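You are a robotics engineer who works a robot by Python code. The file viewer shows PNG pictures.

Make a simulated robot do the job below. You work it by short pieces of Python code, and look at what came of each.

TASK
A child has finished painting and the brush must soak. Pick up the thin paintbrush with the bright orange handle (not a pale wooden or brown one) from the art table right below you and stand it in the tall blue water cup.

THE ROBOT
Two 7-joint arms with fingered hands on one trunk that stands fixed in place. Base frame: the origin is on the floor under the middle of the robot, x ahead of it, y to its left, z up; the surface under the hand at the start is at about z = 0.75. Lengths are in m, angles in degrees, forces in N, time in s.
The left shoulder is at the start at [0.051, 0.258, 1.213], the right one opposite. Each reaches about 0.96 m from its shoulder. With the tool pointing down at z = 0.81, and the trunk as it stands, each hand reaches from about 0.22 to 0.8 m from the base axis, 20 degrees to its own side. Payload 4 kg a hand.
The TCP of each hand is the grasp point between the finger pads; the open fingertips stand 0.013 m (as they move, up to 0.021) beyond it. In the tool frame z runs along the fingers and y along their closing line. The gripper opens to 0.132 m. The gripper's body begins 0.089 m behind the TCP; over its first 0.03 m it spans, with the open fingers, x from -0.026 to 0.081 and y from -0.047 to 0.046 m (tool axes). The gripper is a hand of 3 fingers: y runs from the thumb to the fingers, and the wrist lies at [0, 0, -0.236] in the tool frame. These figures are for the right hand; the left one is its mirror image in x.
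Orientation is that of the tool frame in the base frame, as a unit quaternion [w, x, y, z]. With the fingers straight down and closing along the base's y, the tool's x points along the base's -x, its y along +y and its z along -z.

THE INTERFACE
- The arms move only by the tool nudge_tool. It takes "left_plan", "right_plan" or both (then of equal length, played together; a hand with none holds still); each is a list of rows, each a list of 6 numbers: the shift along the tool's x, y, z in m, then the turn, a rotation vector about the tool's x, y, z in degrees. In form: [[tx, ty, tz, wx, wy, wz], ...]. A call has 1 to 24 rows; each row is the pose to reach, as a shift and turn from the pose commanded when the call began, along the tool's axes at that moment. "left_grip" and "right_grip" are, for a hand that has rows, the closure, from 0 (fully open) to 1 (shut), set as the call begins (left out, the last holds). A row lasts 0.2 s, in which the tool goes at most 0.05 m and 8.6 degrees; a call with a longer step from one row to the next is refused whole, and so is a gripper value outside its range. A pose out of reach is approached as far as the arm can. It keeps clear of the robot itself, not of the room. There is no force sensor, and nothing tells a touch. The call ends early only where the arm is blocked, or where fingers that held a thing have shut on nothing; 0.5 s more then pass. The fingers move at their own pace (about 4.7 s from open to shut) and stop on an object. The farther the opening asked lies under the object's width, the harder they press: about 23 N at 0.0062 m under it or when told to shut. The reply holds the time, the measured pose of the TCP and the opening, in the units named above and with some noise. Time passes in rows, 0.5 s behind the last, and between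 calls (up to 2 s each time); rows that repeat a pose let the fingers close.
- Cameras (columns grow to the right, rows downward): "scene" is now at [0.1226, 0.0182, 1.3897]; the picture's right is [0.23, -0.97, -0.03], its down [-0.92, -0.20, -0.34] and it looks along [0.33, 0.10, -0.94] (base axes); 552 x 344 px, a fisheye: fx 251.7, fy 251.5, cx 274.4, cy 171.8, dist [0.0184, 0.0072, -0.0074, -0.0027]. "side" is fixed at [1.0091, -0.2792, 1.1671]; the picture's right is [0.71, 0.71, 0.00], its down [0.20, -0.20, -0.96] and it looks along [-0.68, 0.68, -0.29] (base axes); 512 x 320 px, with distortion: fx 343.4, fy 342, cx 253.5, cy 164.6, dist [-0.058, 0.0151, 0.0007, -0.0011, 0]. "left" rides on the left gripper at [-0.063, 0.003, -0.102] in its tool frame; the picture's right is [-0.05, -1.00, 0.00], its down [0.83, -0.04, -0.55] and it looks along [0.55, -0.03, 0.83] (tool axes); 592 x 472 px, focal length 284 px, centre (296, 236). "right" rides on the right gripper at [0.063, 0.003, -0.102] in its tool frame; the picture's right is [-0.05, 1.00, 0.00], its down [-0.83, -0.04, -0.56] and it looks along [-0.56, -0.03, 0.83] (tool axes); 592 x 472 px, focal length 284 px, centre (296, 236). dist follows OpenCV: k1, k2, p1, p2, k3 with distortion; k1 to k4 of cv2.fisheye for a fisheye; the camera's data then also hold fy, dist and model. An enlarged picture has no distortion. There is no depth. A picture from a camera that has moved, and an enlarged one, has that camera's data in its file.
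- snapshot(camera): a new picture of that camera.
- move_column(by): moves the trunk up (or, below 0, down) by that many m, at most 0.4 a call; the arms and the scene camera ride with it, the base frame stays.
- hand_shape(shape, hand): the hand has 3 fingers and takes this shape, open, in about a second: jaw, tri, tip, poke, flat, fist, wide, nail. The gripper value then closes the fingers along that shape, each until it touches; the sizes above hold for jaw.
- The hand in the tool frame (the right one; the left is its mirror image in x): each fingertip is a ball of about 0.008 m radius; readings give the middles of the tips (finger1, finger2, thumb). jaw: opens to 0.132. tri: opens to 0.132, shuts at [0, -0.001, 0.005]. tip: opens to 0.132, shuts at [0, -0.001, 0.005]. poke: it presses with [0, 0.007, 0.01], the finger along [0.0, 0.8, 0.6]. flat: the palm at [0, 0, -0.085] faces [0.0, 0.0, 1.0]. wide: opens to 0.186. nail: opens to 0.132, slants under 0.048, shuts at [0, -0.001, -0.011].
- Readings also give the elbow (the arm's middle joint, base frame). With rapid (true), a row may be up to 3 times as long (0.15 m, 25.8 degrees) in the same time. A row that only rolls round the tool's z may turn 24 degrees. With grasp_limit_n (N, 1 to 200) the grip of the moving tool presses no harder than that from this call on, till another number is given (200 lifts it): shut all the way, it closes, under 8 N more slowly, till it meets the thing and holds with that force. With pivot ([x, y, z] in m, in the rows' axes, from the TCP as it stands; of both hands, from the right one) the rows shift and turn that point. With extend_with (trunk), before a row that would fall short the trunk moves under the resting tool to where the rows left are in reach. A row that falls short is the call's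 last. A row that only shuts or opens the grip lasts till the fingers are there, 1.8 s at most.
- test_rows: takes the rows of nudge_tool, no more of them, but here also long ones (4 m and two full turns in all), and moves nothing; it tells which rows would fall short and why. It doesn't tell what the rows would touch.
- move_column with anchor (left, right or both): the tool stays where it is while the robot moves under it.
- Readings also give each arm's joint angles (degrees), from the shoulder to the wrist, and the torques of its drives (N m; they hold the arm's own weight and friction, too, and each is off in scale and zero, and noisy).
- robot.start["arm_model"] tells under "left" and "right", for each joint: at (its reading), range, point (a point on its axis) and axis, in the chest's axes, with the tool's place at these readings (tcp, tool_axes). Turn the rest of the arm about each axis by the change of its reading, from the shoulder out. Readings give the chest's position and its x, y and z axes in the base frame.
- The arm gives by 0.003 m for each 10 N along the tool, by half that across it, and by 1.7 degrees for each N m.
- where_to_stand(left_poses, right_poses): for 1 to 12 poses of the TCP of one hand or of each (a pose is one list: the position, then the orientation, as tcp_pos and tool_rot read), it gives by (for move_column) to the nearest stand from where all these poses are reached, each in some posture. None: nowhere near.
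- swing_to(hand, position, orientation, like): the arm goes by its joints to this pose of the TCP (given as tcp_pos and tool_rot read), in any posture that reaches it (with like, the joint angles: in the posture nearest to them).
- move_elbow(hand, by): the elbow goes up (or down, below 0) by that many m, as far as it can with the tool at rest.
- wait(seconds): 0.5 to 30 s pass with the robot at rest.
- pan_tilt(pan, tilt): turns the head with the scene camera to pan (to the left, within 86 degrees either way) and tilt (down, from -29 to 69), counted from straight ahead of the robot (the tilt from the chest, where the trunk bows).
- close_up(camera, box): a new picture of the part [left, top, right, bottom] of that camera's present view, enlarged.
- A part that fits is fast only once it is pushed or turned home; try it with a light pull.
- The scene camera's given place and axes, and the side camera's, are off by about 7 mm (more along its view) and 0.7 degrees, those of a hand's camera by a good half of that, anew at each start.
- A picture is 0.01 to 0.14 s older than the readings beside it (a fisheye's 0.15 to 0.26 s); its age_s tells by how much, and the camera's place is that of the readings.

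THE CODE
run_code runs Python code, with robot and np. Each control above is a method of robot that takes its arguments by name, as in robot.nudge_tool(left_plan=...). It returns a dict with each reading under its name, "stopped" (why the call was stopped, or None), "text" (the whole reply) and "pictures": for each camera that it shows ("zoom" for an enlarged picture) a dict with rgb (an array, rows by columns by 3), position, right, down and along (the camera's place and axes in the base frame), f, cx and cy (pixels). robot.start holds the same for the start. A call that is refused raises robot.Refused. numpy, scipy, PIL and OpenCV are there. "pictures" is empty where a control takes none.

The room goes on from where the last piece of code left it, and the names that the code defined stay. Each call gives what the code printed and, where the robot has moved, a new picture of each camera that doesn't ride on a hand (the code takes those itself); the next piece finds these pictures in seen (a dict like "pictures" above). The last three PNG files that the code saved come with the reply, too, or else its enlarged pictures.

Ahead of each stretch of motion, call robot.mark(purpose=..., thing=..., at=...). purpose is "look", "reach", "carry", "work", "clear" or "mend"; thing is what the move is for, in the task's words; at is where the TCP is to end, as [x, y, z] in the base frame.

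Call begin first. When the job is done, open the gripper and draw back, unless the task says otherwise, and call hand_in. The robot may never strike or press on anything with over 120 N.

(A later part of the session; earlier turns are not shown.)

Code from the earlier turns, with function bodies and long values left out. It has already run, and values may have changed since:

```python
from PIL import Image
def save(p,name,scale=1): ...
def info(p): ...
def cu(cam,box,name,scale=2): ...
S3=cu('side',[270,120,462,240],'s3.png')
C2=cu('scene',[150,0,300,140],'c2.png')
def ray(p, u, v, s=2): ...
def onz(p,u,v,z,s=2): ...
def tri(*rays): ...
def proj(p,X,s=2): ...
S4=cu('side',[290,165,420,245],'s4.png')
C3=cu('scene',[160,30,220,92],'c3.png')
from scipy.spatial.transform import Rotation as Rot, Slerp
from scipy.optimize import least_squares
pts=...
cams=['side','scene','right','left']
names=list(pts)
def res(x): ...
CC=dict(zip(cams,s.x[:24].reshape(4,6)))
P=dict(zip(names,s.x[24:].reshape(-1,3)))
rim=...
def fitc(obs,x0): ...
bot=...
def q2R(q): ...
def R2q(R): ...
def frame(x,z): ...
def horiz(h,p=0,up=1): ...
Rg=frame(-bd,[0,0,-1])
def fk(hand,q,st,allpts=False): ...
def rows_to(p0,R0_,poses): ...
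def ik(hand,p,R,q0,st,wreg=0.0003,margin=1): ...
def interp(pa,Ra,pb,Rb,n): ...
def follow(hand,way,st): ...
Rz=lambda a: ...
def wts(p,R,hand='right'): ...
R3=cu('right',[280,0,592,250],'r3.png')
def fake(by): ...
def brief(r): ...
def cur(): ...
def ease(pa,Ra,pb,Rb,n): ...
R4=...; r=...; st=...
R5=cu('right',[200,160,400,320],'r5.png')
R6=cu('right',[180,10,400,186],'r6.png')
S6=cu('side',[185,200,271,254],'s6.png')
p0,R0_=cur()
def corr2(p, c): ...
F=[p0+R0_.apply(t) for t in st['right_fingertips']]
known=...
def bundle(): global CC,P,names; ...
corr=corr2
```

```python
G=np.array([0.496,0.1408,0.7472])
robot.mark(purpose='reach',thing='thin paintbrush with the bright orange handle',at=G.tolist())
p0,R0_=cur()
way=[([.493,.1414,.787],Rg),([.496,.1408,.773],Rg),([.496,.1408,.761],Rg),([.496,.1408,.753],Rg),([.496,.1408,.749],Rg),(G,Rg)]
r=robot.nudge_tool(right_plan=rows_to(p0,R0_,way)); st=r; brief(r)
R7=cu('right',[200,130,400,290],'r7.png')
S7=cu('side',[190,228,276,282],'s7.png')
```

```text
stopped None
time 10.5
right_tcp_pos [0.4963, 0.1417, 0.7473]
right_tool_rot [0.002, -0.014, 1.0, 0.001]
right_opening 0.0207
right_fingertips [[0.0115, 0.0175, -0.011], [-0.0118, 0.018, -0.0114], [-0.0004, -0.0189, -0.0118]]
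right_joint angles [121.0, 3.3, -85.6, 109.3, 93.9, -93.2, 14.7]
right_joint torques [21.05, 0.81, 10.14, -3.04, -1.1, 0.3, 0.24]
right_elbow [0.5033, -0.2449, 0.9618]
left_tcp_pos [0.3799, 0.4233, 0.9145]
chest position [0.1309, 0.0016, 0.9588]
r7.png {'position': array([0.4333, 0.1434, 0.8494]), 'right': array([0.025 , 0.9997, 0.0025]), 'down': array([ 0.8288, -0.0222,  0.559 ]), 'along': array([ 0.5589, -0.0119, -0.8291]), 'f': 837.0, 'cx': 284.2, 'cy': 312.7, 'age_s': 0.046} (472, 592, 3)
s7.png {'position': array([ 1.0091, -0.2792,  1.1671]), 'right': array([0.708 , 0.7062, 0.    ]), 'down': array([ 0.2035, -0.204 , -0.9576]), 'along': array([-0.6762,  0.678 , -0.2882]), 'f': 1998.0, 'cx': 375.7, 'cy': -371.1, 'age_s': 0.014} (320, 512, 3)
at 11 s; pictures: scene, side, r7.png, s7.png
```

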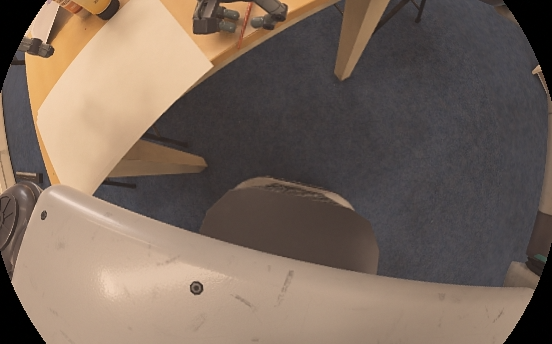

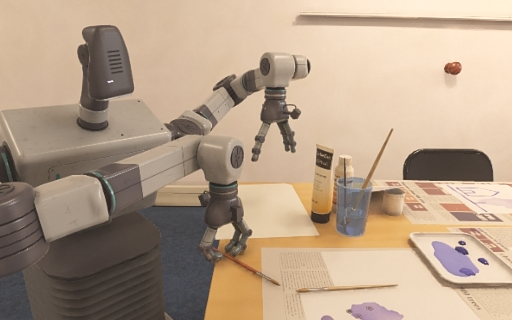

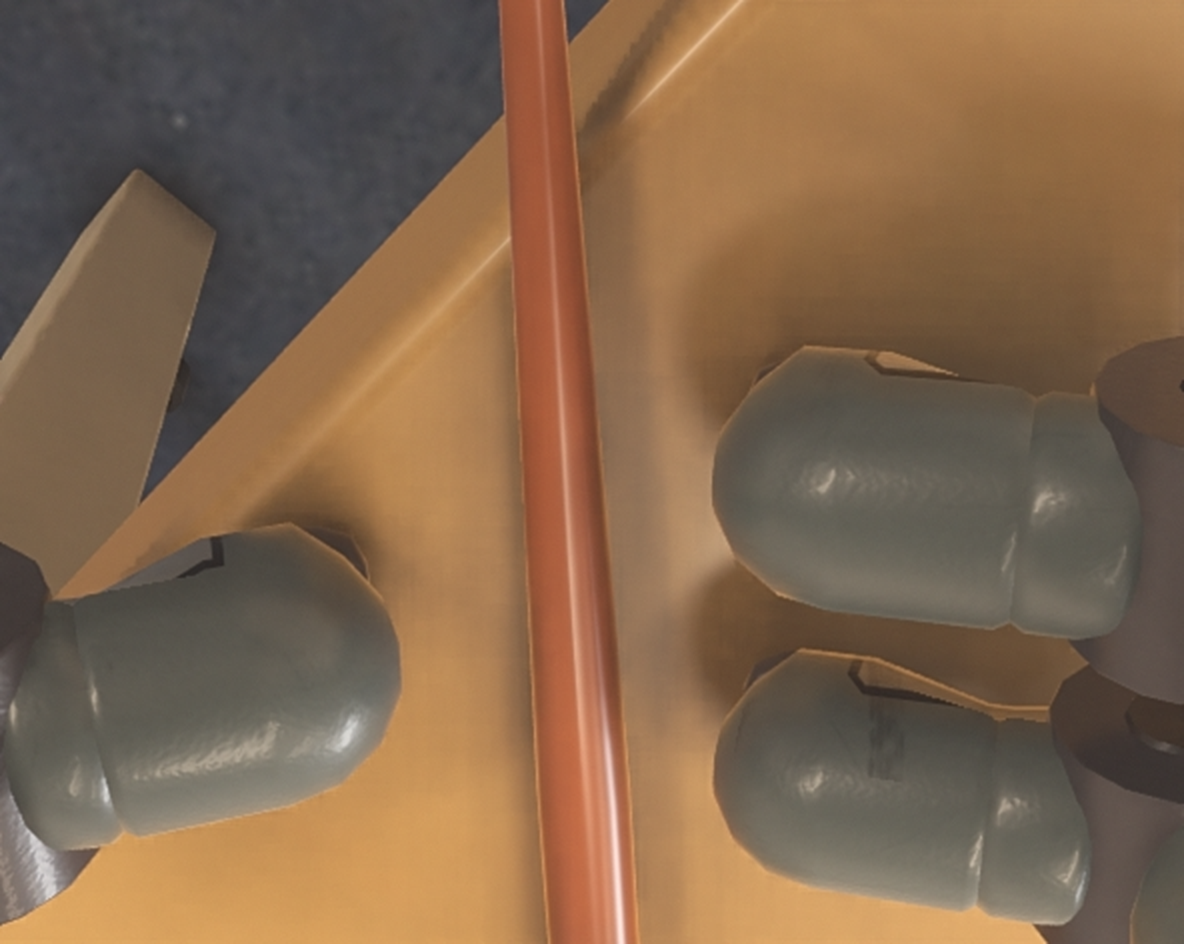

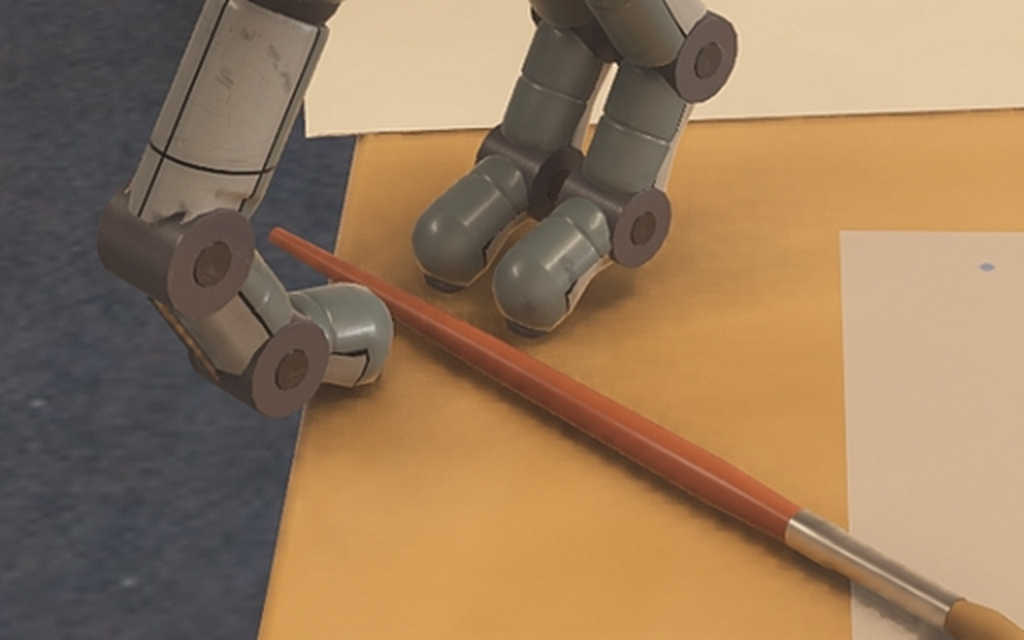

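```python
r=robot.nudge_tool(right_plan=[[0,0,0.0007,0,0,0]]*5,right_grip=1.0,grasp_limit_n=5); st=r; brief(r)
R8=cu('right',[200,130,400,290],'r8.png')
S8=cu('side',[190,228,296,294],'s8.png')
```

```text
stopped None
time 12.7
right_tcp_pos [0.4963, 0.1412, 0.7475]
right_tool_rot [0.002, -0.014, 1.0, 0.001]
right_opening 0.0024
right_fingertips [[0.0111, 0.0071, -0.0109], [-0.0119, 0.0076, -0.0108], [0.0001, -0.0113, -0.0123]]
right_joint angles [121.0, 3.3, -85.6, 109.4, 93.9, -93.2, 14.7]
right_joint torques [21.3, -1.43, 9.63, -4.07, -0.97, 0.38, 0.14]
right_elbow [0.5044, -0.2453, 0.9601]
left_tcp_pos [0.3798, 0.4233, 0.9144]
chest position [0.1307, 0.0015, 0.9588]
r8.png {'position': array([0.4333, 0.1429, 0.8497]), 'right': array([0.0252, 0.9997, 0.0025]), 'down': array([ 0.8289, -0.0223,  0.5589]), 'along': array([ 0.5587, -0.012 , -0.8292]), 'f': 837.0, 'cx': 284.2, 'cy': 312.7, 'age_s': 0.05} (472, 592, 3)
s8.png {'position': array([ 1.0091, -0.2792,  1.1671]), 'right': array([0.708 , 0.7062, 0.    ]), 'down': array([ 0.2035, -0.204 , -0.9576]), 'along': array([-0.6762,  0.678 , -0.2882]), 'f': 1632.3, 'cx': 306.0, 'cy': -303.2, 'age_s': 0.019} (320, 512, 3)
at 13 s; pictures: scene, side, r8.png, s8.png
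```

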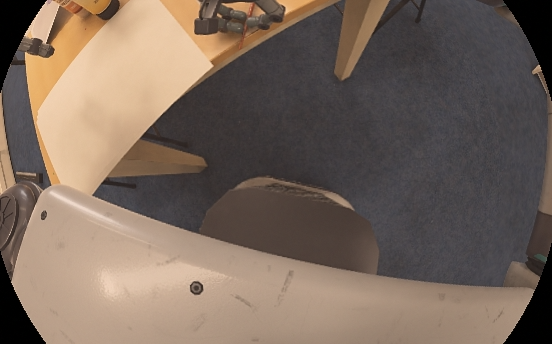

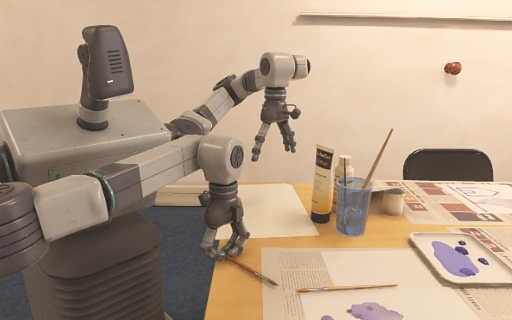

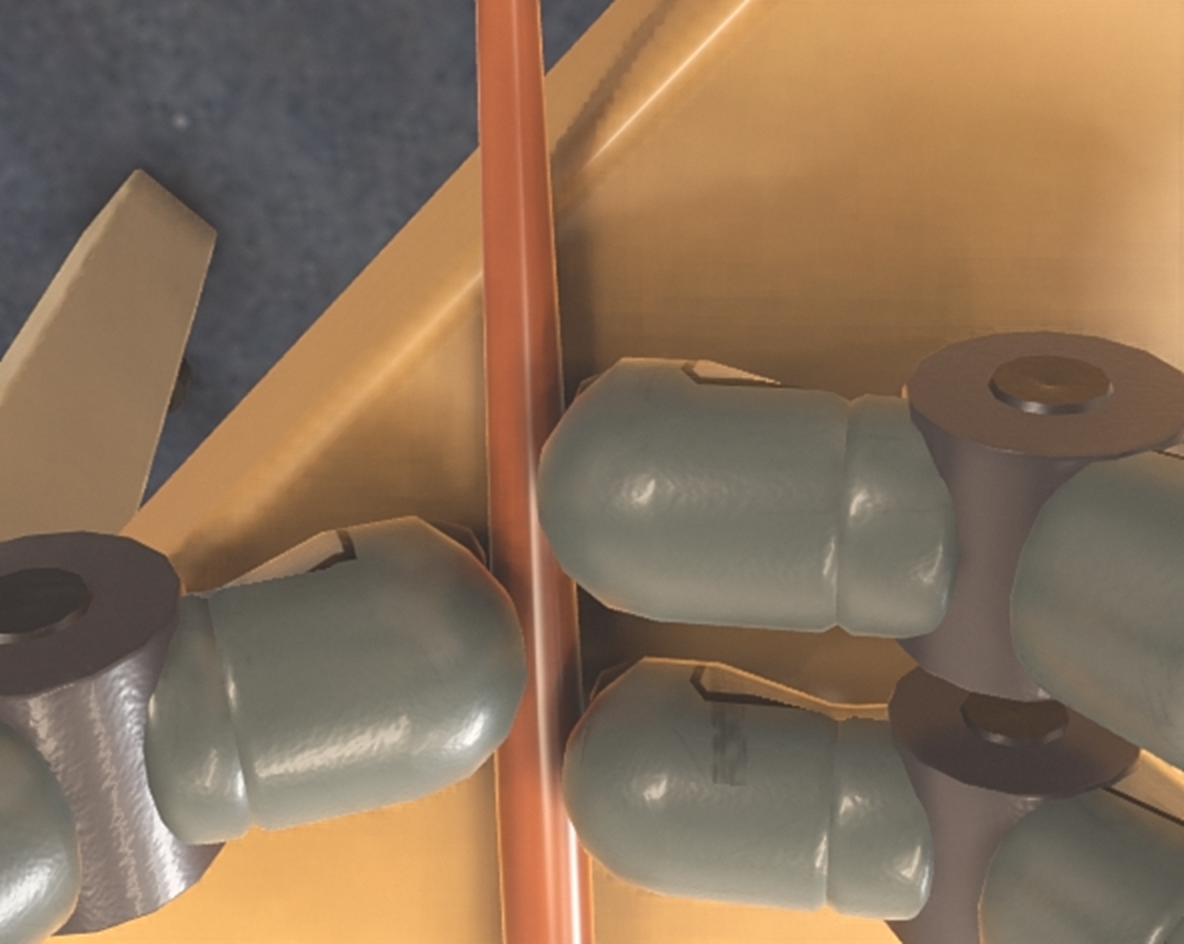

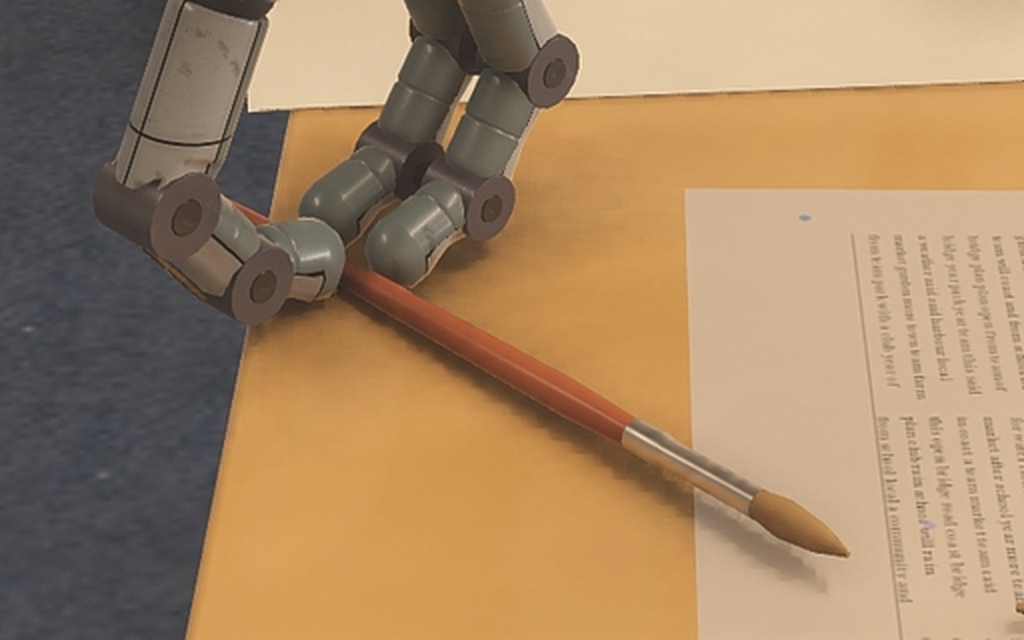

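```python
robot.mark(purpose='carry',thing='thin paintbrush with the bright orange handle',at=[0.627,0.43,0.915])
r=robot.nudge_tool(right_plan=[[0,0,-d,0,0,0] for d in (.006,.014,.022,.030,.038,.048,.06)]); st=r; brief(r)
R9=robot.snapshot(camera='right')['pictures']['right'];save(R9,'r9.png',2)
S9=cu('side',[190,200,296,266],'s9.png'); st_R9=st
```

```text
stopped None
time 14.5
right_tcp_pos [0.4955, 0.14, 0.8065]
right_tool_rot [0.002, -0.014, 1.0, 0.002]
right_opening 0.0016
right_fingertips [[0.0111, 0.0071, -0.0109], [-0.0119, 0.0076, -0.0108], [0.0001, -0.0113, -0.0123]]
right_joint angles [124.5, 2.7, -79.4, 107.7, 99.1, -98.1, 14.7]
right_joint torques [22.56, -0.13, 10.95, -4.67, -0.99, 0.19, 0.19]
right_elbow [0.5, -0.2431, 0.9897]
left_tcp_pos [0.3795, 0.4234, 0.9146]
chest position [0.1305, 0.0016, 0.9589]
s9.png {'position': array([ 1.0091, -0.2792,  1.1671]), 'right': array([0.708 , 0.7062, 0.    ]), 'down': array([ 0.2035, -0.204 , -0.9576]), 'along': array([-0.6762,  0.678 , -0.2882]), 'f': 1645.0, 'cx': 306.4, 'cy': -170.5, 'age_s': 0.039} (320, 512, 3)
at 14 s; pictures: scene, side, r9.png, s9.png
```

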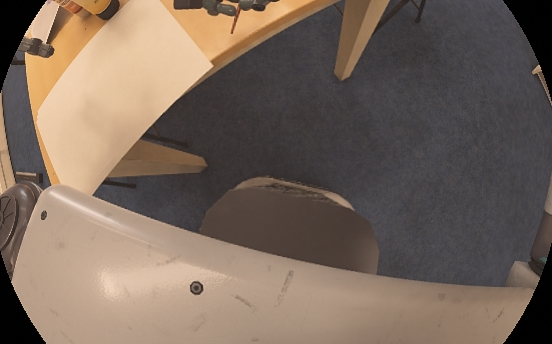

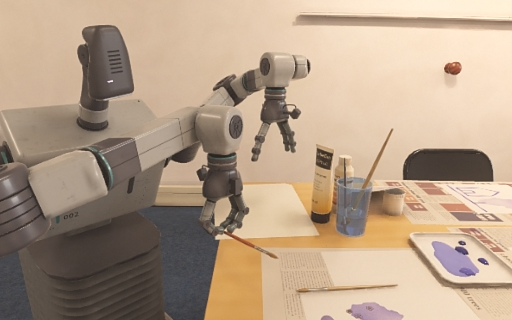

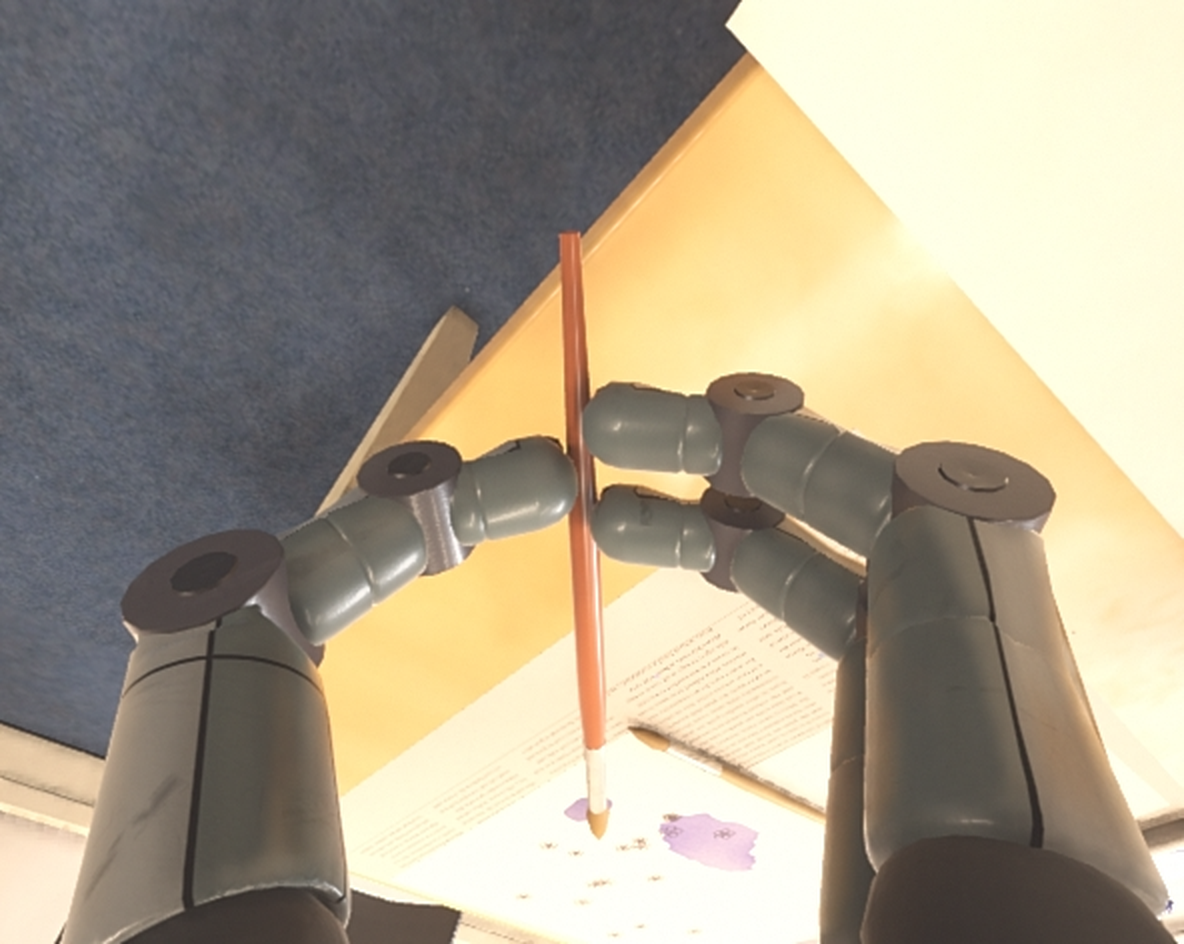

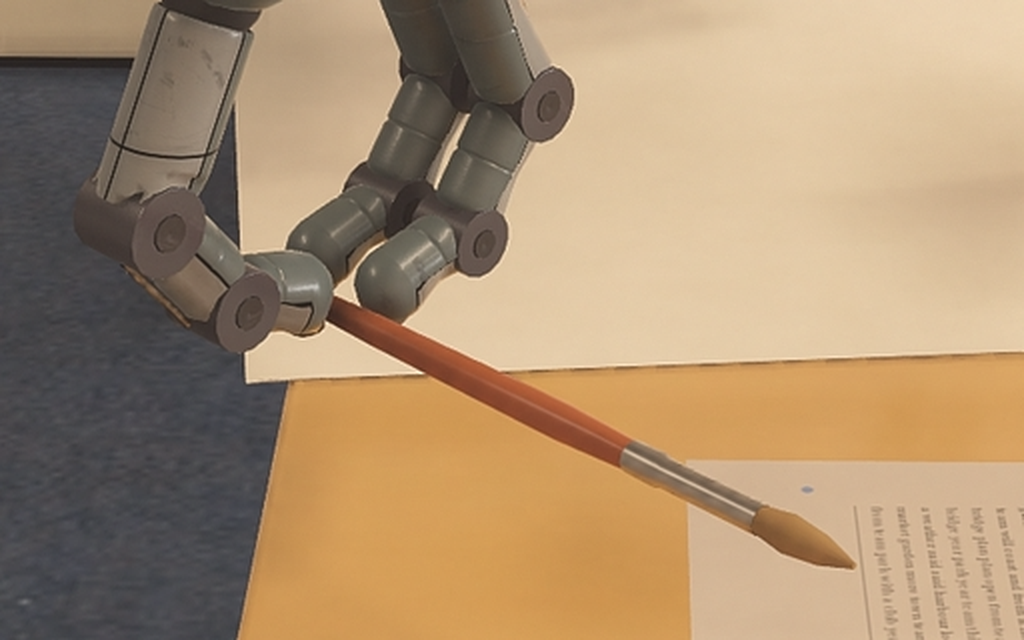

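```python
p0,R0_=cur()
cr=lambda p:corr(p,CC['right']); cs=lambda p:corr(p,CC['side']); cc=lambda p:corr(p,CC['scene'])
tl=lambda X:R0_.inv().apply(X-p0)
tipW=tri(ray(cr(R9),599,838),ray(cs(S9),857,567));fer=tri(ray(cr(R9),594,745),ray(cs(S9),627,455))
tipT=tl(tipW[0]);ferT=tl(fer[0]);print(tipW,tipT,fer,ferT)
def onplane_tool(p,u,v,ax,val):
    o,d=ray(p,u,v);o=tl(o);d=R0_.inv().apply(d);return o+d*(val-o[ax])/d[ax]
print('end',onplane_tool(cr(R9),569,234,0,tipT[0]+.2008))
print('f2 PIP',onplane_tool(cs(S9),548,104,0,-.025),'DIP',onplane_tool(cs(S9),484,244,0,-.022))
print('f1 PIP',onplane_tool(cr(R9),973,476,0,.025),'DIP',onplane_tool(cr(R9),754,391,0,.022))
print('th PIP',onplane_tool(cs(S9),171,234,0,-.013),onplane_tool(cr(R9),202,573,0,.013),'DIP',onplane_tool(cs(S9),250,312,0,-.011),onplane_tool(cr(R9),408,464,0,.011))
# other brushes: lines from two planes
def plane(p,a,b):
    o,d1=ray(p,*a);_,d2=ray(p,*b);n=np.cross(d1,d2);return n/np.linalg.norm(n),o
def line_at(pls,z):
    A=np.array([n[:2] for n,o in pls]);b=np.array([n@o-n[2]*z for n,o in pls]);return np.r_[np.linalg.lstsq(A,b,rcond=None)[0],z]
brp=[plane(cs(S4),(664,0),(497,342)),plane(cc(C3),(548,0),(523,660))]
dkp=[plane(cs(S4),(426,0),(430,343)),plane(cc(C3),(94,353),(570,713))]
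for z in (.755,.8,.878,.92,1.037): print(z,line_at(brp,z),line_at(dkp,z))
print('brown width',np.linalg.norm(np.cross(ray(cc(C3),509,350)[1],ray(cc(C3),560,350)[1]))*np.linalg.norm(line_at(brp,.85)-C3['position']))
print('tube foot',fitc([('side',S4,u,v) for u,v in [(163,425),(195,450),(250,460),(290,453),(307,438)]]+[('scene',C2,u,v) for u,v in [(325,852),(350,857),(390,843),(405,818)]],[.54,.45,.75,.02]))
for v in (200,260,320): print('tube edge',onz(cs(S3),{200:335,260:331,320:329}[v],v,{200:.936,260:.908,320:.88}[v]))
```

```text
(array([0.6536, 0.1372, 0.8156]), [0.0003, 0.0003]) [-0.158  -0.0072 -0.0085] (array([0.593 , 0.1364, 0.8154]), [0.0005, 0.0005]) [-0.0974 -0.0063 -0.0085]
end [ 0.0428 -0.0025 -0.0028]
f2 PIP [-0.025   0.0442 -0.0466] DIP [-0.022   0.0263 -0.0173]
f1 PIP [ 0.025   0.0423 -0.0502] DIP [ 0.022   0.0255 -0.0213]
th PIP [-0.013  -0.0549 -0.0466] [ 0.013  -0.0512 -0.0478] DIP [-0.011  -0.0331 -0.0194] [ 0.011  -0.0319 -0.0206]
0.755 [0.6041 0.4719 0.755 ] [0.6296 0.4215 0.755 ]
0.8 [0.6242 0.459  0.8   ] [0.6162 0.4361 0.8   ]
0.878 [0.6589 0.4366 0.878 ] [0.5929 0.4614 0.878 ]
0.92 [0.6776 0.4246 0.92  ] [0.5804 0.4751 0.92  ]
1.037 [0.7297 0.3909 1.037 ] [0.5455 0.5131 1.037 ]
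brown width 0.010749002309151642
tube foot (array([0.5371, 0.446 , 0.7498, 0.0254]), np.float64(0.0006695035585736059))
tube edge [0.5728 0.4347 0.936 ]
tube edge [0.5764 0.4291 0.908 ]
tube edge [0.5809 0.4239 0.88  ]
at 14 s; pictures: none, as the robot has not moved
```

```python
from scipy.optimize import differential_evolution
cup=np.array([.6275,.4499]);ZB=.7535;ZR=.8784
tipT=np.array([-.158,-.0072,-.0088]);endT=np.array([.0428,-.0025,-.0040])
def seg(a,b,ra,rb,n): 
    t=np.linspace(0,1,n)[:,None];return np.c_[np.array(a)*(1-t)+np.array(b)*t,ra*(1-t)+rb*t]
def handmodel(o=0.0):
    H=[]
    for x in (-.0125,.0125):
        H+=[seg([x,.0075+o,-.011],[x,.026+o,-.019],.0085,.0105,4),seg([x,.026+o,-.019],[x,.043+o*.7,-.048],.0105,.0125,5),seg([x,.043+o*.7,-.048],[x,.025,-.095],.0125,.012,6)]
    H+=[seg([0,-.011-o,-.012],[0,-.0325-o,-.02],.009,.012,4),seg([0,-.0325-o,-.02],[0,-.053-o*.7,-.047],.012,.014,5),seg([0,-.053-o*.7,-.047],[0,-.028,-.095],.014,.013,6)]
    for y in (-.025,0,.025):
        for x in (0,.03,.06): H+=[seg([x,y,-.112],[x,y,-.14],.025,.027,2)]
    return np.vstack(H)
brown=seg(line_at(brp,.755),line_at(brp,1.037),.0055,.0055,120)
brown[:,3]=np.interp(brown[:,2],[.755,.785,.80,.90,1.037],[.009,.009,.0055,.0055,.003])
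dark=seg(line_at(dkp,.755),line_at(dkp,.9275),.0032,.0025,90)
tube=[]
for z in np.linspace(.78,.956,30):
    t=(z-.78)/.176;r_=.027*(1-t**1.5)+.002;hw=.027+.009*t-r_+.002
    u=np.array([.96,-.28,0]);c=np.array([.537,.4457,z]);tube.append(seg(c-u*hw,c+u*hw,r_,r_,9))
tube=np.vstack(tube)
a=np.linspace(0,2*np.pi,80);rimS=np.c_[cup[0]+.0445*np.cos(a),cup[1]+.0445*np.sin(a),0*a+ZR-.001,0*a+.002]
def brushmodel():
    B=seg(tipT,endT,0,0,70);B[:,3]=np.interp(np.linspace(0,.2,70),[0,.015,.06,.11,.15,.2],[.001,.004,.0036,.004,.0035,.002]);return B
def dist(A,B): return (np.linalg.norm(A[:,None,:3]-B[None,:,:3],axis=2)-A[:,None,3]-B[None,:,3]).min()
def tw(M,p,R): return np.c_[R.apply(M[:,:3])+p,M[:,3]]
Hm=handmodel(.007);Bm=brushmodel()
def pose_from(tip,u,h):
    # brush axis (tip->end) along u, hand heading h
    bt=(endT-tipT)/np.linalg.norm(endT-tipT)
    def fr(a,b):
        a=a/np.linalg.norm(a);b=b-a*(a@b);b/=np.linalg.norm(b);return np.c_[a,b,np.cross(a,b)]
    R=Rot.from_matrix(fr(np.array(u,float),np.array([np.cos(np.radians(h)),np.sin(np.radians(h)),0]))@fr(bt,np.array([0,0,1.])).T)
    return np.array(tip)-R.apply(tipT),R
def clear(p,R):
    B=tw(Bm,p,R);H=tw(Hm,p,R)
    ins=B[:,2]<ZR+.003
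    wall=(np.interp(B[ins,2],[ZB,ZR],[.034,.0425])-np.linalg.norm(B[ins,:2]-cup,axis=1)-B[ins,3]).min() if ins.any() else 1
    return np.array([dist(B,brown),dist(B,dark),wall,dist(H,brown),dist(H,dark),dist(H,tube),dist(H,rimS)])
def cost(x,h,full=False):
    tip=np.r_[cup+x[:2],ZB+.003];u=np.r_[x[2:4],1];u/=np.linalg.norm(u)
    p,R=pose_from(tip,u,h)
    c=np.min([clear(p+u*d,R) for d in (0,.03,.06,.09,.12,.145)],axis=0)
    return (c,p,R) if full else -c.min()
for h in (65,75,85):
  for nm,bn in (('near',[(-.01,.03),(-.03,.005),(-.3,.2),(-.3,.2)]),('far',[(-.02,.03),(.005,.03),(-.3,.2),(-.3,.2)])):
    s=differential_evolution(cost,bn,args=(h,),seed=0,maxiter=25,popsize=8,polish=False)
    c,p,R=cost(s.x,h,True);print(h,nm,s.x,c,p,ik('right',p,R,np.array([92,-21,-75,65,32,-12,118.]),st))
```

```text
65 near [ 0.0127 -0.0083 -0.0383 -0.1566] [0.01   0.0119 0.0097 0.0171 0.036  0.0097 0.0115] [0.6395 0.4201 0.9134] (array([ 72.0994, -22.    , -64.4807,  71.9525, -16.1471, -11.4995,
       137.1986]), np.float64(0.0015552738767183776))
65 far [ 0.0088  0.005  -0.0309 -0.2929] [0.007  0.0125 0.007  0.0227 0.0402 0.0134 0.007 ] [0.6369 0.4133 0.9093] (array([ 68.0971, -22.    , -60.2652,  67.9465, -51.8056,  -2.8052,
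       171.    ]), np.float64(0.09263743709411532))
75 near [ 0.0159 -0.0117 -0.1307 -0.1242] [0.0118 0.0118 0.0115 0.0179 0.0391 0.0115 0.0128] [0.6276 0.4228 0.9134] (array([ 81.3913, -16.0619, -70.2074,  75.7592,  19.1745,  -6.5487,
       110.1144]), np.float64(0.0001314646505362284))
75 far [ 0.0127  0.005  -0.0905 -0.2953] [0.0071 0.0136 0.0072 0.0218 0.0453 0.0195 0.0072] [0.6311 0.414  0.9093] (array([ 74.5494, -17.9898, -66.7511,  73.6371,  20.5778,   2.4698,
       105.1591]), np.float64(0.00015641577665553388))
85 near [ 0.017  -0.0112 -0.1757 -0.1206] [0.0119 0.0119 0.0119 0.0132 0.0428 0.0134 0.0137] [0.621  0.4247 0.9125] (array([ 97.7872, -11.203 , -84.6308,  71.399 ,  30.3336,   8.4634,
       117.7456]), np.float64(0.00014733100558741232))
85 far [ 0.0184  0.005  -0.1657 -0.2944] [0.0071 0.0157 0.0071 0.0182 0.0491 0.0226 0.0077] [0.6247 0.4153 0.9084] (array([ 90.9091, -12.9483, -81.406 ,  67.0059,  27.8845,  18.7139,
       114.4042]), np.float64(0.00015747661483257622))
at 14 s; pictures: none, as the robot has not moved
```

```python
def trap(t,a=.2,b=.3):
    # trapezoid speed profile 0..1
    t=np.clip(t,0,1);v=1/(1-a/2-b/2)
    return v*t*t/(2*a) if t<a else (v*(t-a/2) if t<1-b else 1-v*(1-t)**2/(2*b))
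def carry(x,h):
    c,p,R=cost(np.array(x),h,True);u=np.r_[x[2:4],1];u/=np.linalg.norm(u)
    ph=p+u*.148;p0,R0_=cur()
    B=[p0,p0+[.02,0,.17],ph+[-.01,-.17,.03],ph];sl=Slerp([0,1],Rot.concatenate([R0_,R]));way=[]
    for t in np.linspace(0,1,25)[1:]:
        s=trap(t,.15,.4)
        way.append(((1-s)**3*B[0]+3*s*(1-s)**2*B[1]+3*s*s*(1-s)*B[2]+s**3*B[3],sl(min(1,trap(t/.88,.15,.3)))))
    return way,p,R,u
for h,x in ((65,[.0127,-.0083,-.0383,-.1566]),(70,[.0145,-.0115,-.085,-.125]),(75,[.0159,-.0117,-.1307,-.1242]),(80,[.0165,-.0115,-.15,-.122]),(85,[.017,-.0112,-.1757,-.1206])):
    way,p,R,u=carry(x,h)
    print(h,'rot',np.degrees((R0_.inv()*R).magnitude()),'clear',np.min([clear(*w)[[0,1,3,4,5,6]] for w in way],axis=0),'brush-rim/tube',min(dist(tw(Bm,*w),rimS) for w in way),min(dist(tw(Bm,*w),tube) for w in way),'tipz',min((w[0]+w[1].apply(tipT))[2] for w in way))
    W=way[1::2]+[(p+u*d,R) for d in (.12,.09,.06,.03,0)]
    print(robot.test_rows(right_plan=rows_to(p0,R0_,W))['text'])
    if h in(70,75,80): follow('right',W[1::2]+W[-1:],st)
```

```text
65 rot 141.08706953566156 clear [0.0287 0.0608 0.061  0.1382 0.0939 0.1587] brush-rim/tube 0.02410630257320546 0.060334199721438664 tipz 0.8182183669629928
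every row is in reach
right fingertips at the last pose, as now bent (base frame): [[0.641, 0.406, 0.923], [0.643, 0.409, 0.9], [0.625, 0.415, 0.911]]
70 rot 135.25512690778368 clear [0.0327 0.0569 0.0679 0.1347 0.0909 0.1595] brush-rim/tube 0.024614149360576307 0.052220587777009886 tipz 0.8182310132634515
every row is in reach
right fingertips at the last pose, as now bent (base frame): [[0.635, 0.408, 0.924], [0.639, 0.411, 0.901], [0.62, 0.415, 0.911]]
[0.506 0.144 0.868] [122.   8. -70. 106. 105. -93.  20.] 0.0 elbow [ 0.5007 -0.2795  0.9774]
[0.538 0.175 0.963] [117.  13. -59. 102. 109. -78.  33.] 0.0 elbow [ 0.4993 -0.3076  0.9564]
[0.576 0.233 1.03 ] [112.  12. -57. 103.  99. -54.  53.] 0.0 elbow [ 0.4997 -0.3034  0.9239]
[0.607 0.315 1.062] [100.  -0. -60. 101.  55. -33.  93.] 0.0001 elbow [ 0.4895 -0.2302  0.8518]
[0.619 0.38  1.064] [ 85. -20. -56.  89.  23. -31. 107.] 0.0 elbow [ 0.4331 -0.1195  0.7898]
[0.621 0.404 1.06 ] [ 87. -22. -58.  84.  19. -27. 112.] 0.0 elbow [ 0.4329 -0.1073  0.8015]
[0.626 0.411 1.003] [ 81. -21. -61.  82.  16. -22. 111.] 0.0 elbow [ 0.4172 -0.1106  0.7719]
[0.631 0.419 0.944] [ 76. -21. -63.  79.  13. -16. 109.] 0.0 elbow [ 0.4    -0.1123  0.7473]
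[0.634 0.422 0.914] [ 73. -21. -64.  76.  13. -13. 107.] 0.0 elbow [ 0.3915 -0.1122  0.7375]
75 rot 130.5382316349786 clear [0.0372 0.0536 0.0757 0.134  0.0891 0.1592] brush-rim/tube 0.023884037356390837 0.04514871459232073 tipz 0.8182108487280044
every row is in reach
right fingertips at the last pose, as now bent (base frame): [[0.63, 0.409, 0.924], [0.635, 0.412, 0.901], [0.614, 0.415, 0.91]]
[0.506 0.145 0.868] [122.   8. -70. 105. 105. -93.  19.] 0.0 elbow [ 0.5007 -0.2778  0.9778]
[0.535 0.175 0.962] [118.  12. -59. 101. 110. -80.  30.] 0.0 elbow [ 0.4999 -0.303   0.9576]
[0.568 0.234 1.029] [112.  11. -56. 101. 103. -56.  47.] 0.0 elbow [ 0.5004 -0.2979  0.9244]
[0.596 0.315 1.061] [102.   2. -61. 101.  66. -31.  84.] 0.0001 elbow [ 0.4941 -0.2414  0.8671]
[0.607 0.381 1.062] [ 88. -17. -57.  91.  33. -28.  99.] 0.0001 elbow [ 0.4455 -0.1362  0.7982]
[0.609 0.405 1.059] [ 88. -21. -57.  85.  32. -26.  99.] 0.0 elbow [ 0.4372 -0.1149  0.8021]
[0.616 0.412 1.002] [ 83. -19. -61.  84.  31. -21.  97.] 0.0 elbow [ 0.4267 -0.1217  0.7772]
[0.624 0.419 0.943] [ 80. -18. -64.  80.  31. -14.  94.] 0.0 elbow [ 0.4172 -0.1276  0.7585]
[0.628 0.423 0.913] [ 78. -17. -66.  78.  32. -11.  93.] 0.0 elbow [ 0.4135 -0.1298  0.752 ]
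80 rot 126.50690570729707 clear [0.0388 0.0518 0.076  0.1343 0.0888 0.159 ] brush-rim/tube 0.023597101798743268 0.04191288815889825 tipz 0.818175010863832
every row is in reach
right fingertips at the last pose, as now bent (base frame): [[0.628, 0.41, 0.924], [0.633, 0.414, 0.901], [0.613, 0.414, 0.91]]
[0.506 0.145 0.868] [122.   8. -70. 105. 106. -94.  18.] 0.0 elbow [ 0.5008 -0.2755  0.9785]
[0.533 0.176 0.962] [118.  11. -59.  99. 111. -81.  28.] 0.0 elbow [ 0.5005 -0.2971  0.96  ]
[0.565 0.235 1.029] [112.   9. -55.  98. 107. -59.  43.] 0.0 elbow [ 0.5013 -0.2899  0.9274]
[0.591 0.317 1.061] [106.   3. -62.  99.  81. -30.  73.] 0.0001 elbow [ 0.4984 -0.2485  0.8871]
[0.601 0.382 1.062] [ 93. -13. -59.  90.  47. -25.  93.] 0.0001 elbow [ 0.4632 -0.1561  0.8203]
[0.603 0.406 1.058] [ 93. -17. -60.  85.  45. -23.  92.] 0.0 elbow [ 0.4564 -0.1346  0.8237]
[0.612 0.413 1.001] [ 89. -15. -64.  84.  47. -17.  89.] 0.0 elbow [ 0.4498 -0.1418  0.8021]
[0.62  0.42  0.943] [ 87. -14. -69.  80.  49. -10.  86.] 0.0 elbow [ 0.4461 -0.149   0.7894]
[0.625 0.424 0.913] [ 88. -13. -72.  78.  52.  -6.  84.] 0.0 elbow [ 0.4462 -0.1518  0.7876]
85 rot 122.32861206711883 clear [0.0413 0.0496 0.077  0.1346 0.0885 0.1586] brush-rim/tube 0.023054901036571207 0.037528024798391915 tipz 0.8181508901467885
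every row is in reach
right fingertips at the last pose, as now bent (base frame): [[0.625, 0.412, 0.924], [0.631, 0.415, 0.901], [0.61, 0.414, 0.909]]
at 14 s; pictures: scene, side
```

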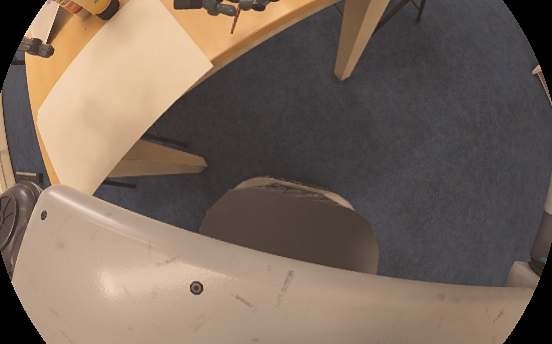

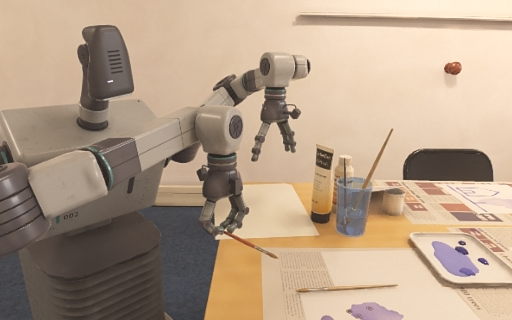

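```python
h=78
s=differential_evolution(cost,[(-.01,.03),(-.03,.005),(-.3,.2),(-.07,.2)],args=(h,),seed=0,maxiter=25,popsize=8,polish=False)
xs=s.x;c,p,R=cost(xs,h,True);print(xs,c,p,'wrist',p+R.apply([0,0,-.236]))
way,pF,RF,uF=carry(xs,h)
rows=rows_to(p0,R0_,way)
stp=[(np.linalg.norm(b[0]-a[0]),np.degrees((a[1].inv()*b[1]).magnitude())) for a,b in zip([(p0,R0_)]+way,way)];print(np.max(stp,axis=0))
mc=min(min(clear(*w)[[0,1,3,4,5,6]].min(),dist(tw(Bm,*w),rimS),dist(tw(Bm,*w),tube)) for w in way);print(mc)
t=robot.test_rows(right_plan=rows)['text'];print(t)
if c.min()>.008 and mc>.018 and t.startswith('every'):
    robot.mark(purpose='carry',thing='thin paintbrush with the bright orange handle',at=pF.tolist())
    r=robot.nudge_tool(right_plan=rows); st=r; brief(r); print(way[-1][0],R2q(way[-1][1]))
    R10=robot.snapshot(camera='right')['pictures']['right'];save(R10,'r10.png',2)
    S10=cu('side',[230,90,470,240],'s10.png'); st_R10=st
```

```text
[ 0.0149 -0.0148 -0.1021 -0.0698] [0.0105 0.0105 0.0106 0.0109 0.0368 0.0108 0.0141] [0.6307 0.4283 0.9143] wrist [0.5842 0.1984 0.8879]
[0.0274 7.7867]
0.025682389045908784
every row is in reach
right fingertips at the last pose, as now bent (base frame): [[0.619, 0.405, 1.073], [0.623, 0.407, 1.049], [0.603, 0.409, 1.059]]
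stopped None
time 19.5
right_tcp_pos [0.6153, 0.4175, 1.0614]
right_tool_rot [-0.439, 0.494, 0.45, 0.601]
right_opening 0.0002
right_fingertips [[0.0117, 0.0071, -0.0102], [-0.0125, 0.008, -0.0096], [0.0001, -0.0113, -0.0123]]
right_joint angles [97.7, -17.1, -61.8, 82.7, 40.6, -24.4, 103.5]
right_joint torques [23.04, -8.42, 8.55, 2.72, -0.96, 1.05, 0.21]
right_elbow [0.4667, -0.1313, 0.8466]
left_tcp_pos [0.3798, 0.4234, 0.9144]
chest position [0.1313, 0.0026, 0.9603]
[0.6157 0.418  1.0612] [-0.4399202947631875, 0.4919931313585051, 0.44926125688365925, 0.6021438499352442]
s10.png {'position': array([ 1.0091, -0.2792,  1.1671]), 'right': array([0.708 , 0.7062, 0.    ]), 'down': array([ 0.2035, -0.204 , -0.9576]), 'along': array([-0.6762,  0.678 , -0.2882]), 'f': 711.2, 'cx': 50.0, 'cy': 159.3, 'age_s': 0.015} (320, 512, 3)
at 19 s; pictures: scene, side, r10.png, s10.png
```

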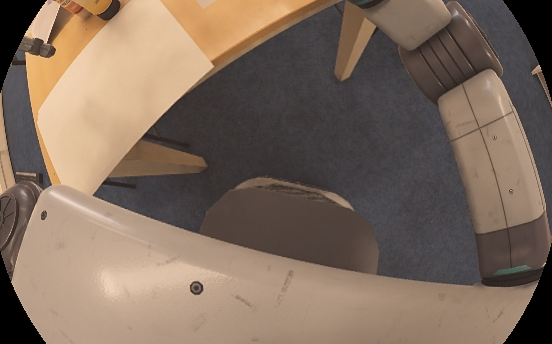

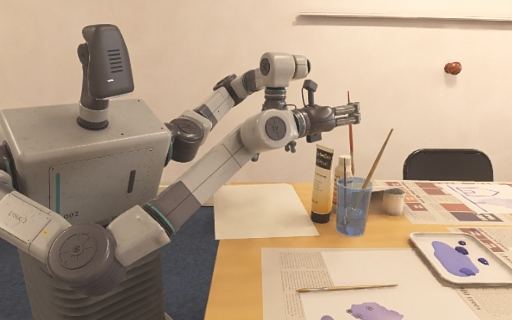

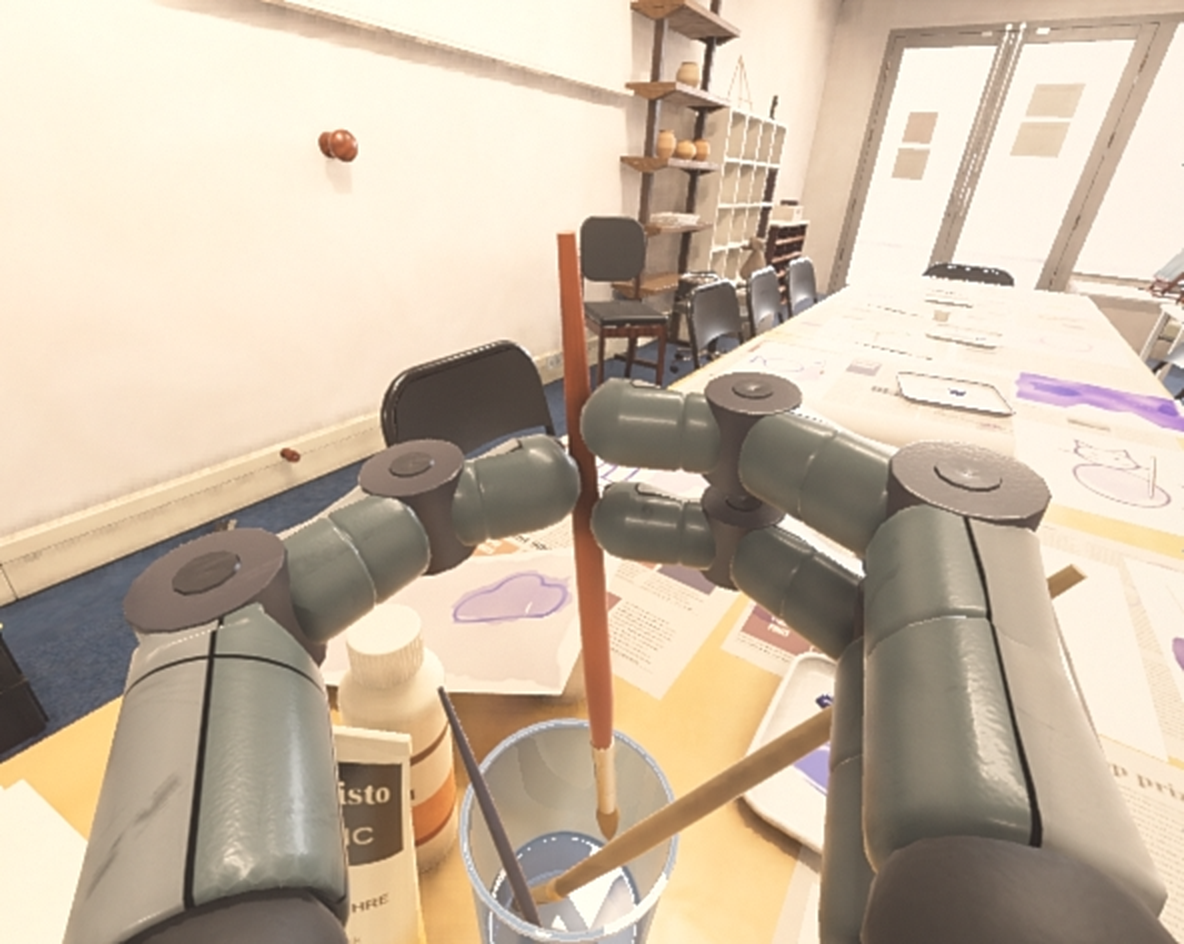

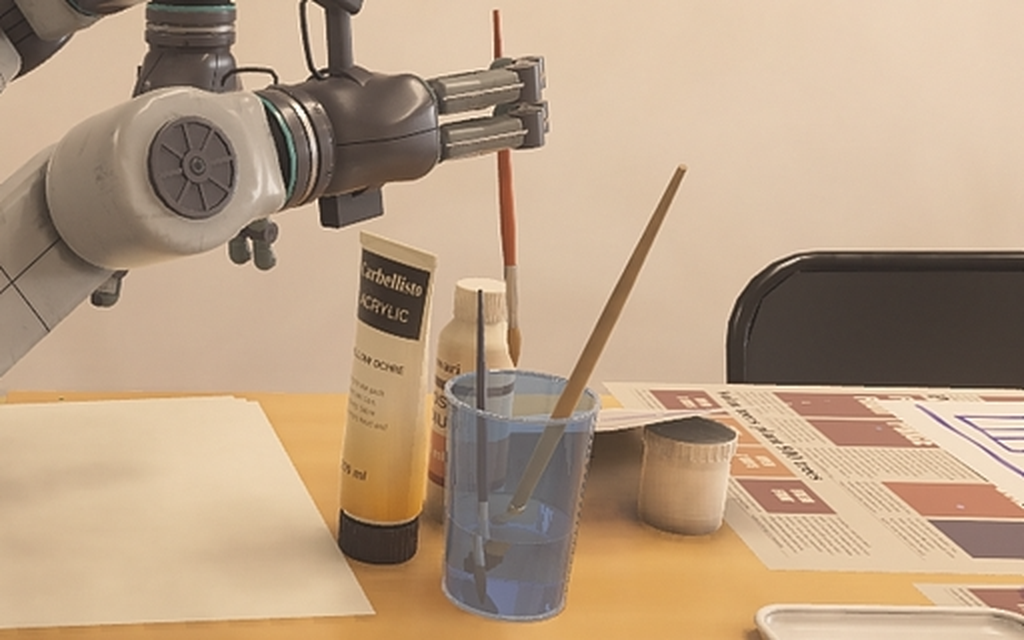

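```python
from PIL import ImageDraw
R11=cu('right',[200,320,390,472],'r11.png')
S11=cu('side',[300,135,400,197],'s11.png')
p0,R0_=cur()
def overlay(pic,cf,name,sets):
    im=Image.fromarray(pic['rgb']);im=im.resize((im.width*2,im.height*2),Image.LANCZOS);d=ImageDraw.Draw(im)
    for S,col in sets:
        for X in S[::2]:
            u,v=proj(cf(pic),X[:3]);d.ellipse([u-1.5,v-1.5,u+1.5,v+1.5],fill=col)
    im.save(name)
sets=[(rimS,'red'),(brown,'green'),(dark,'yellow'),(tw(Bm,p0,R0_),'blue')]
overlay(R11,cr,'r11.png',sets);overlay(S11,cs,'s11.png',sets)
print('end',tri(ray(cr(R10),566,234),ray(cs(S10),496,10)),tl(tri(ray(cr(R10),566,234),ray(cs(S10),496,10))[0]))
print(proj(cr(R10),P['brownend']),proj(cr(R10),P['tubeR']),proj(cr(R10),P['darkend']))
```

```text
r11.png {'position': array([0.592 , 0.3135, 1.1112]), 'right': array([ 0.9773, -0.2044,  0.056 ]), 'down': array([-0.0467, -0.4653, -0.8839]), 'along': array([ 0.2068,  0.8612, -0.4643]), 'f': 881.1, 'cx': 299.1, 'cy': -260.8, 'age_s': 0.046} (472, 592, 3)
s11.png {'position': array([ 1.0091, -0.2792,  1.1671]), 'right': array([0.708 , 0.7062, 0.    ]), 'down': array([ 0.2035, -0.204 , -0.9576]), 'along': array([-0.6762,  0.678 , -0.2882]), 'f': 1727.8, 'cx': -234.5, 'cy': 152.9, 'age_s': 0.015} (320, 512, 3)
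end (array([0.6084, 0.4161, 1.1017]), [0.0007, 0.0007]) [ 0.0408 -0.0021  0.0016]
[1103.4703  570.1634] [421.6613 735.3726] [451.0497 686.8469]
at 19 s; pictures: r11.png, s11.png
```

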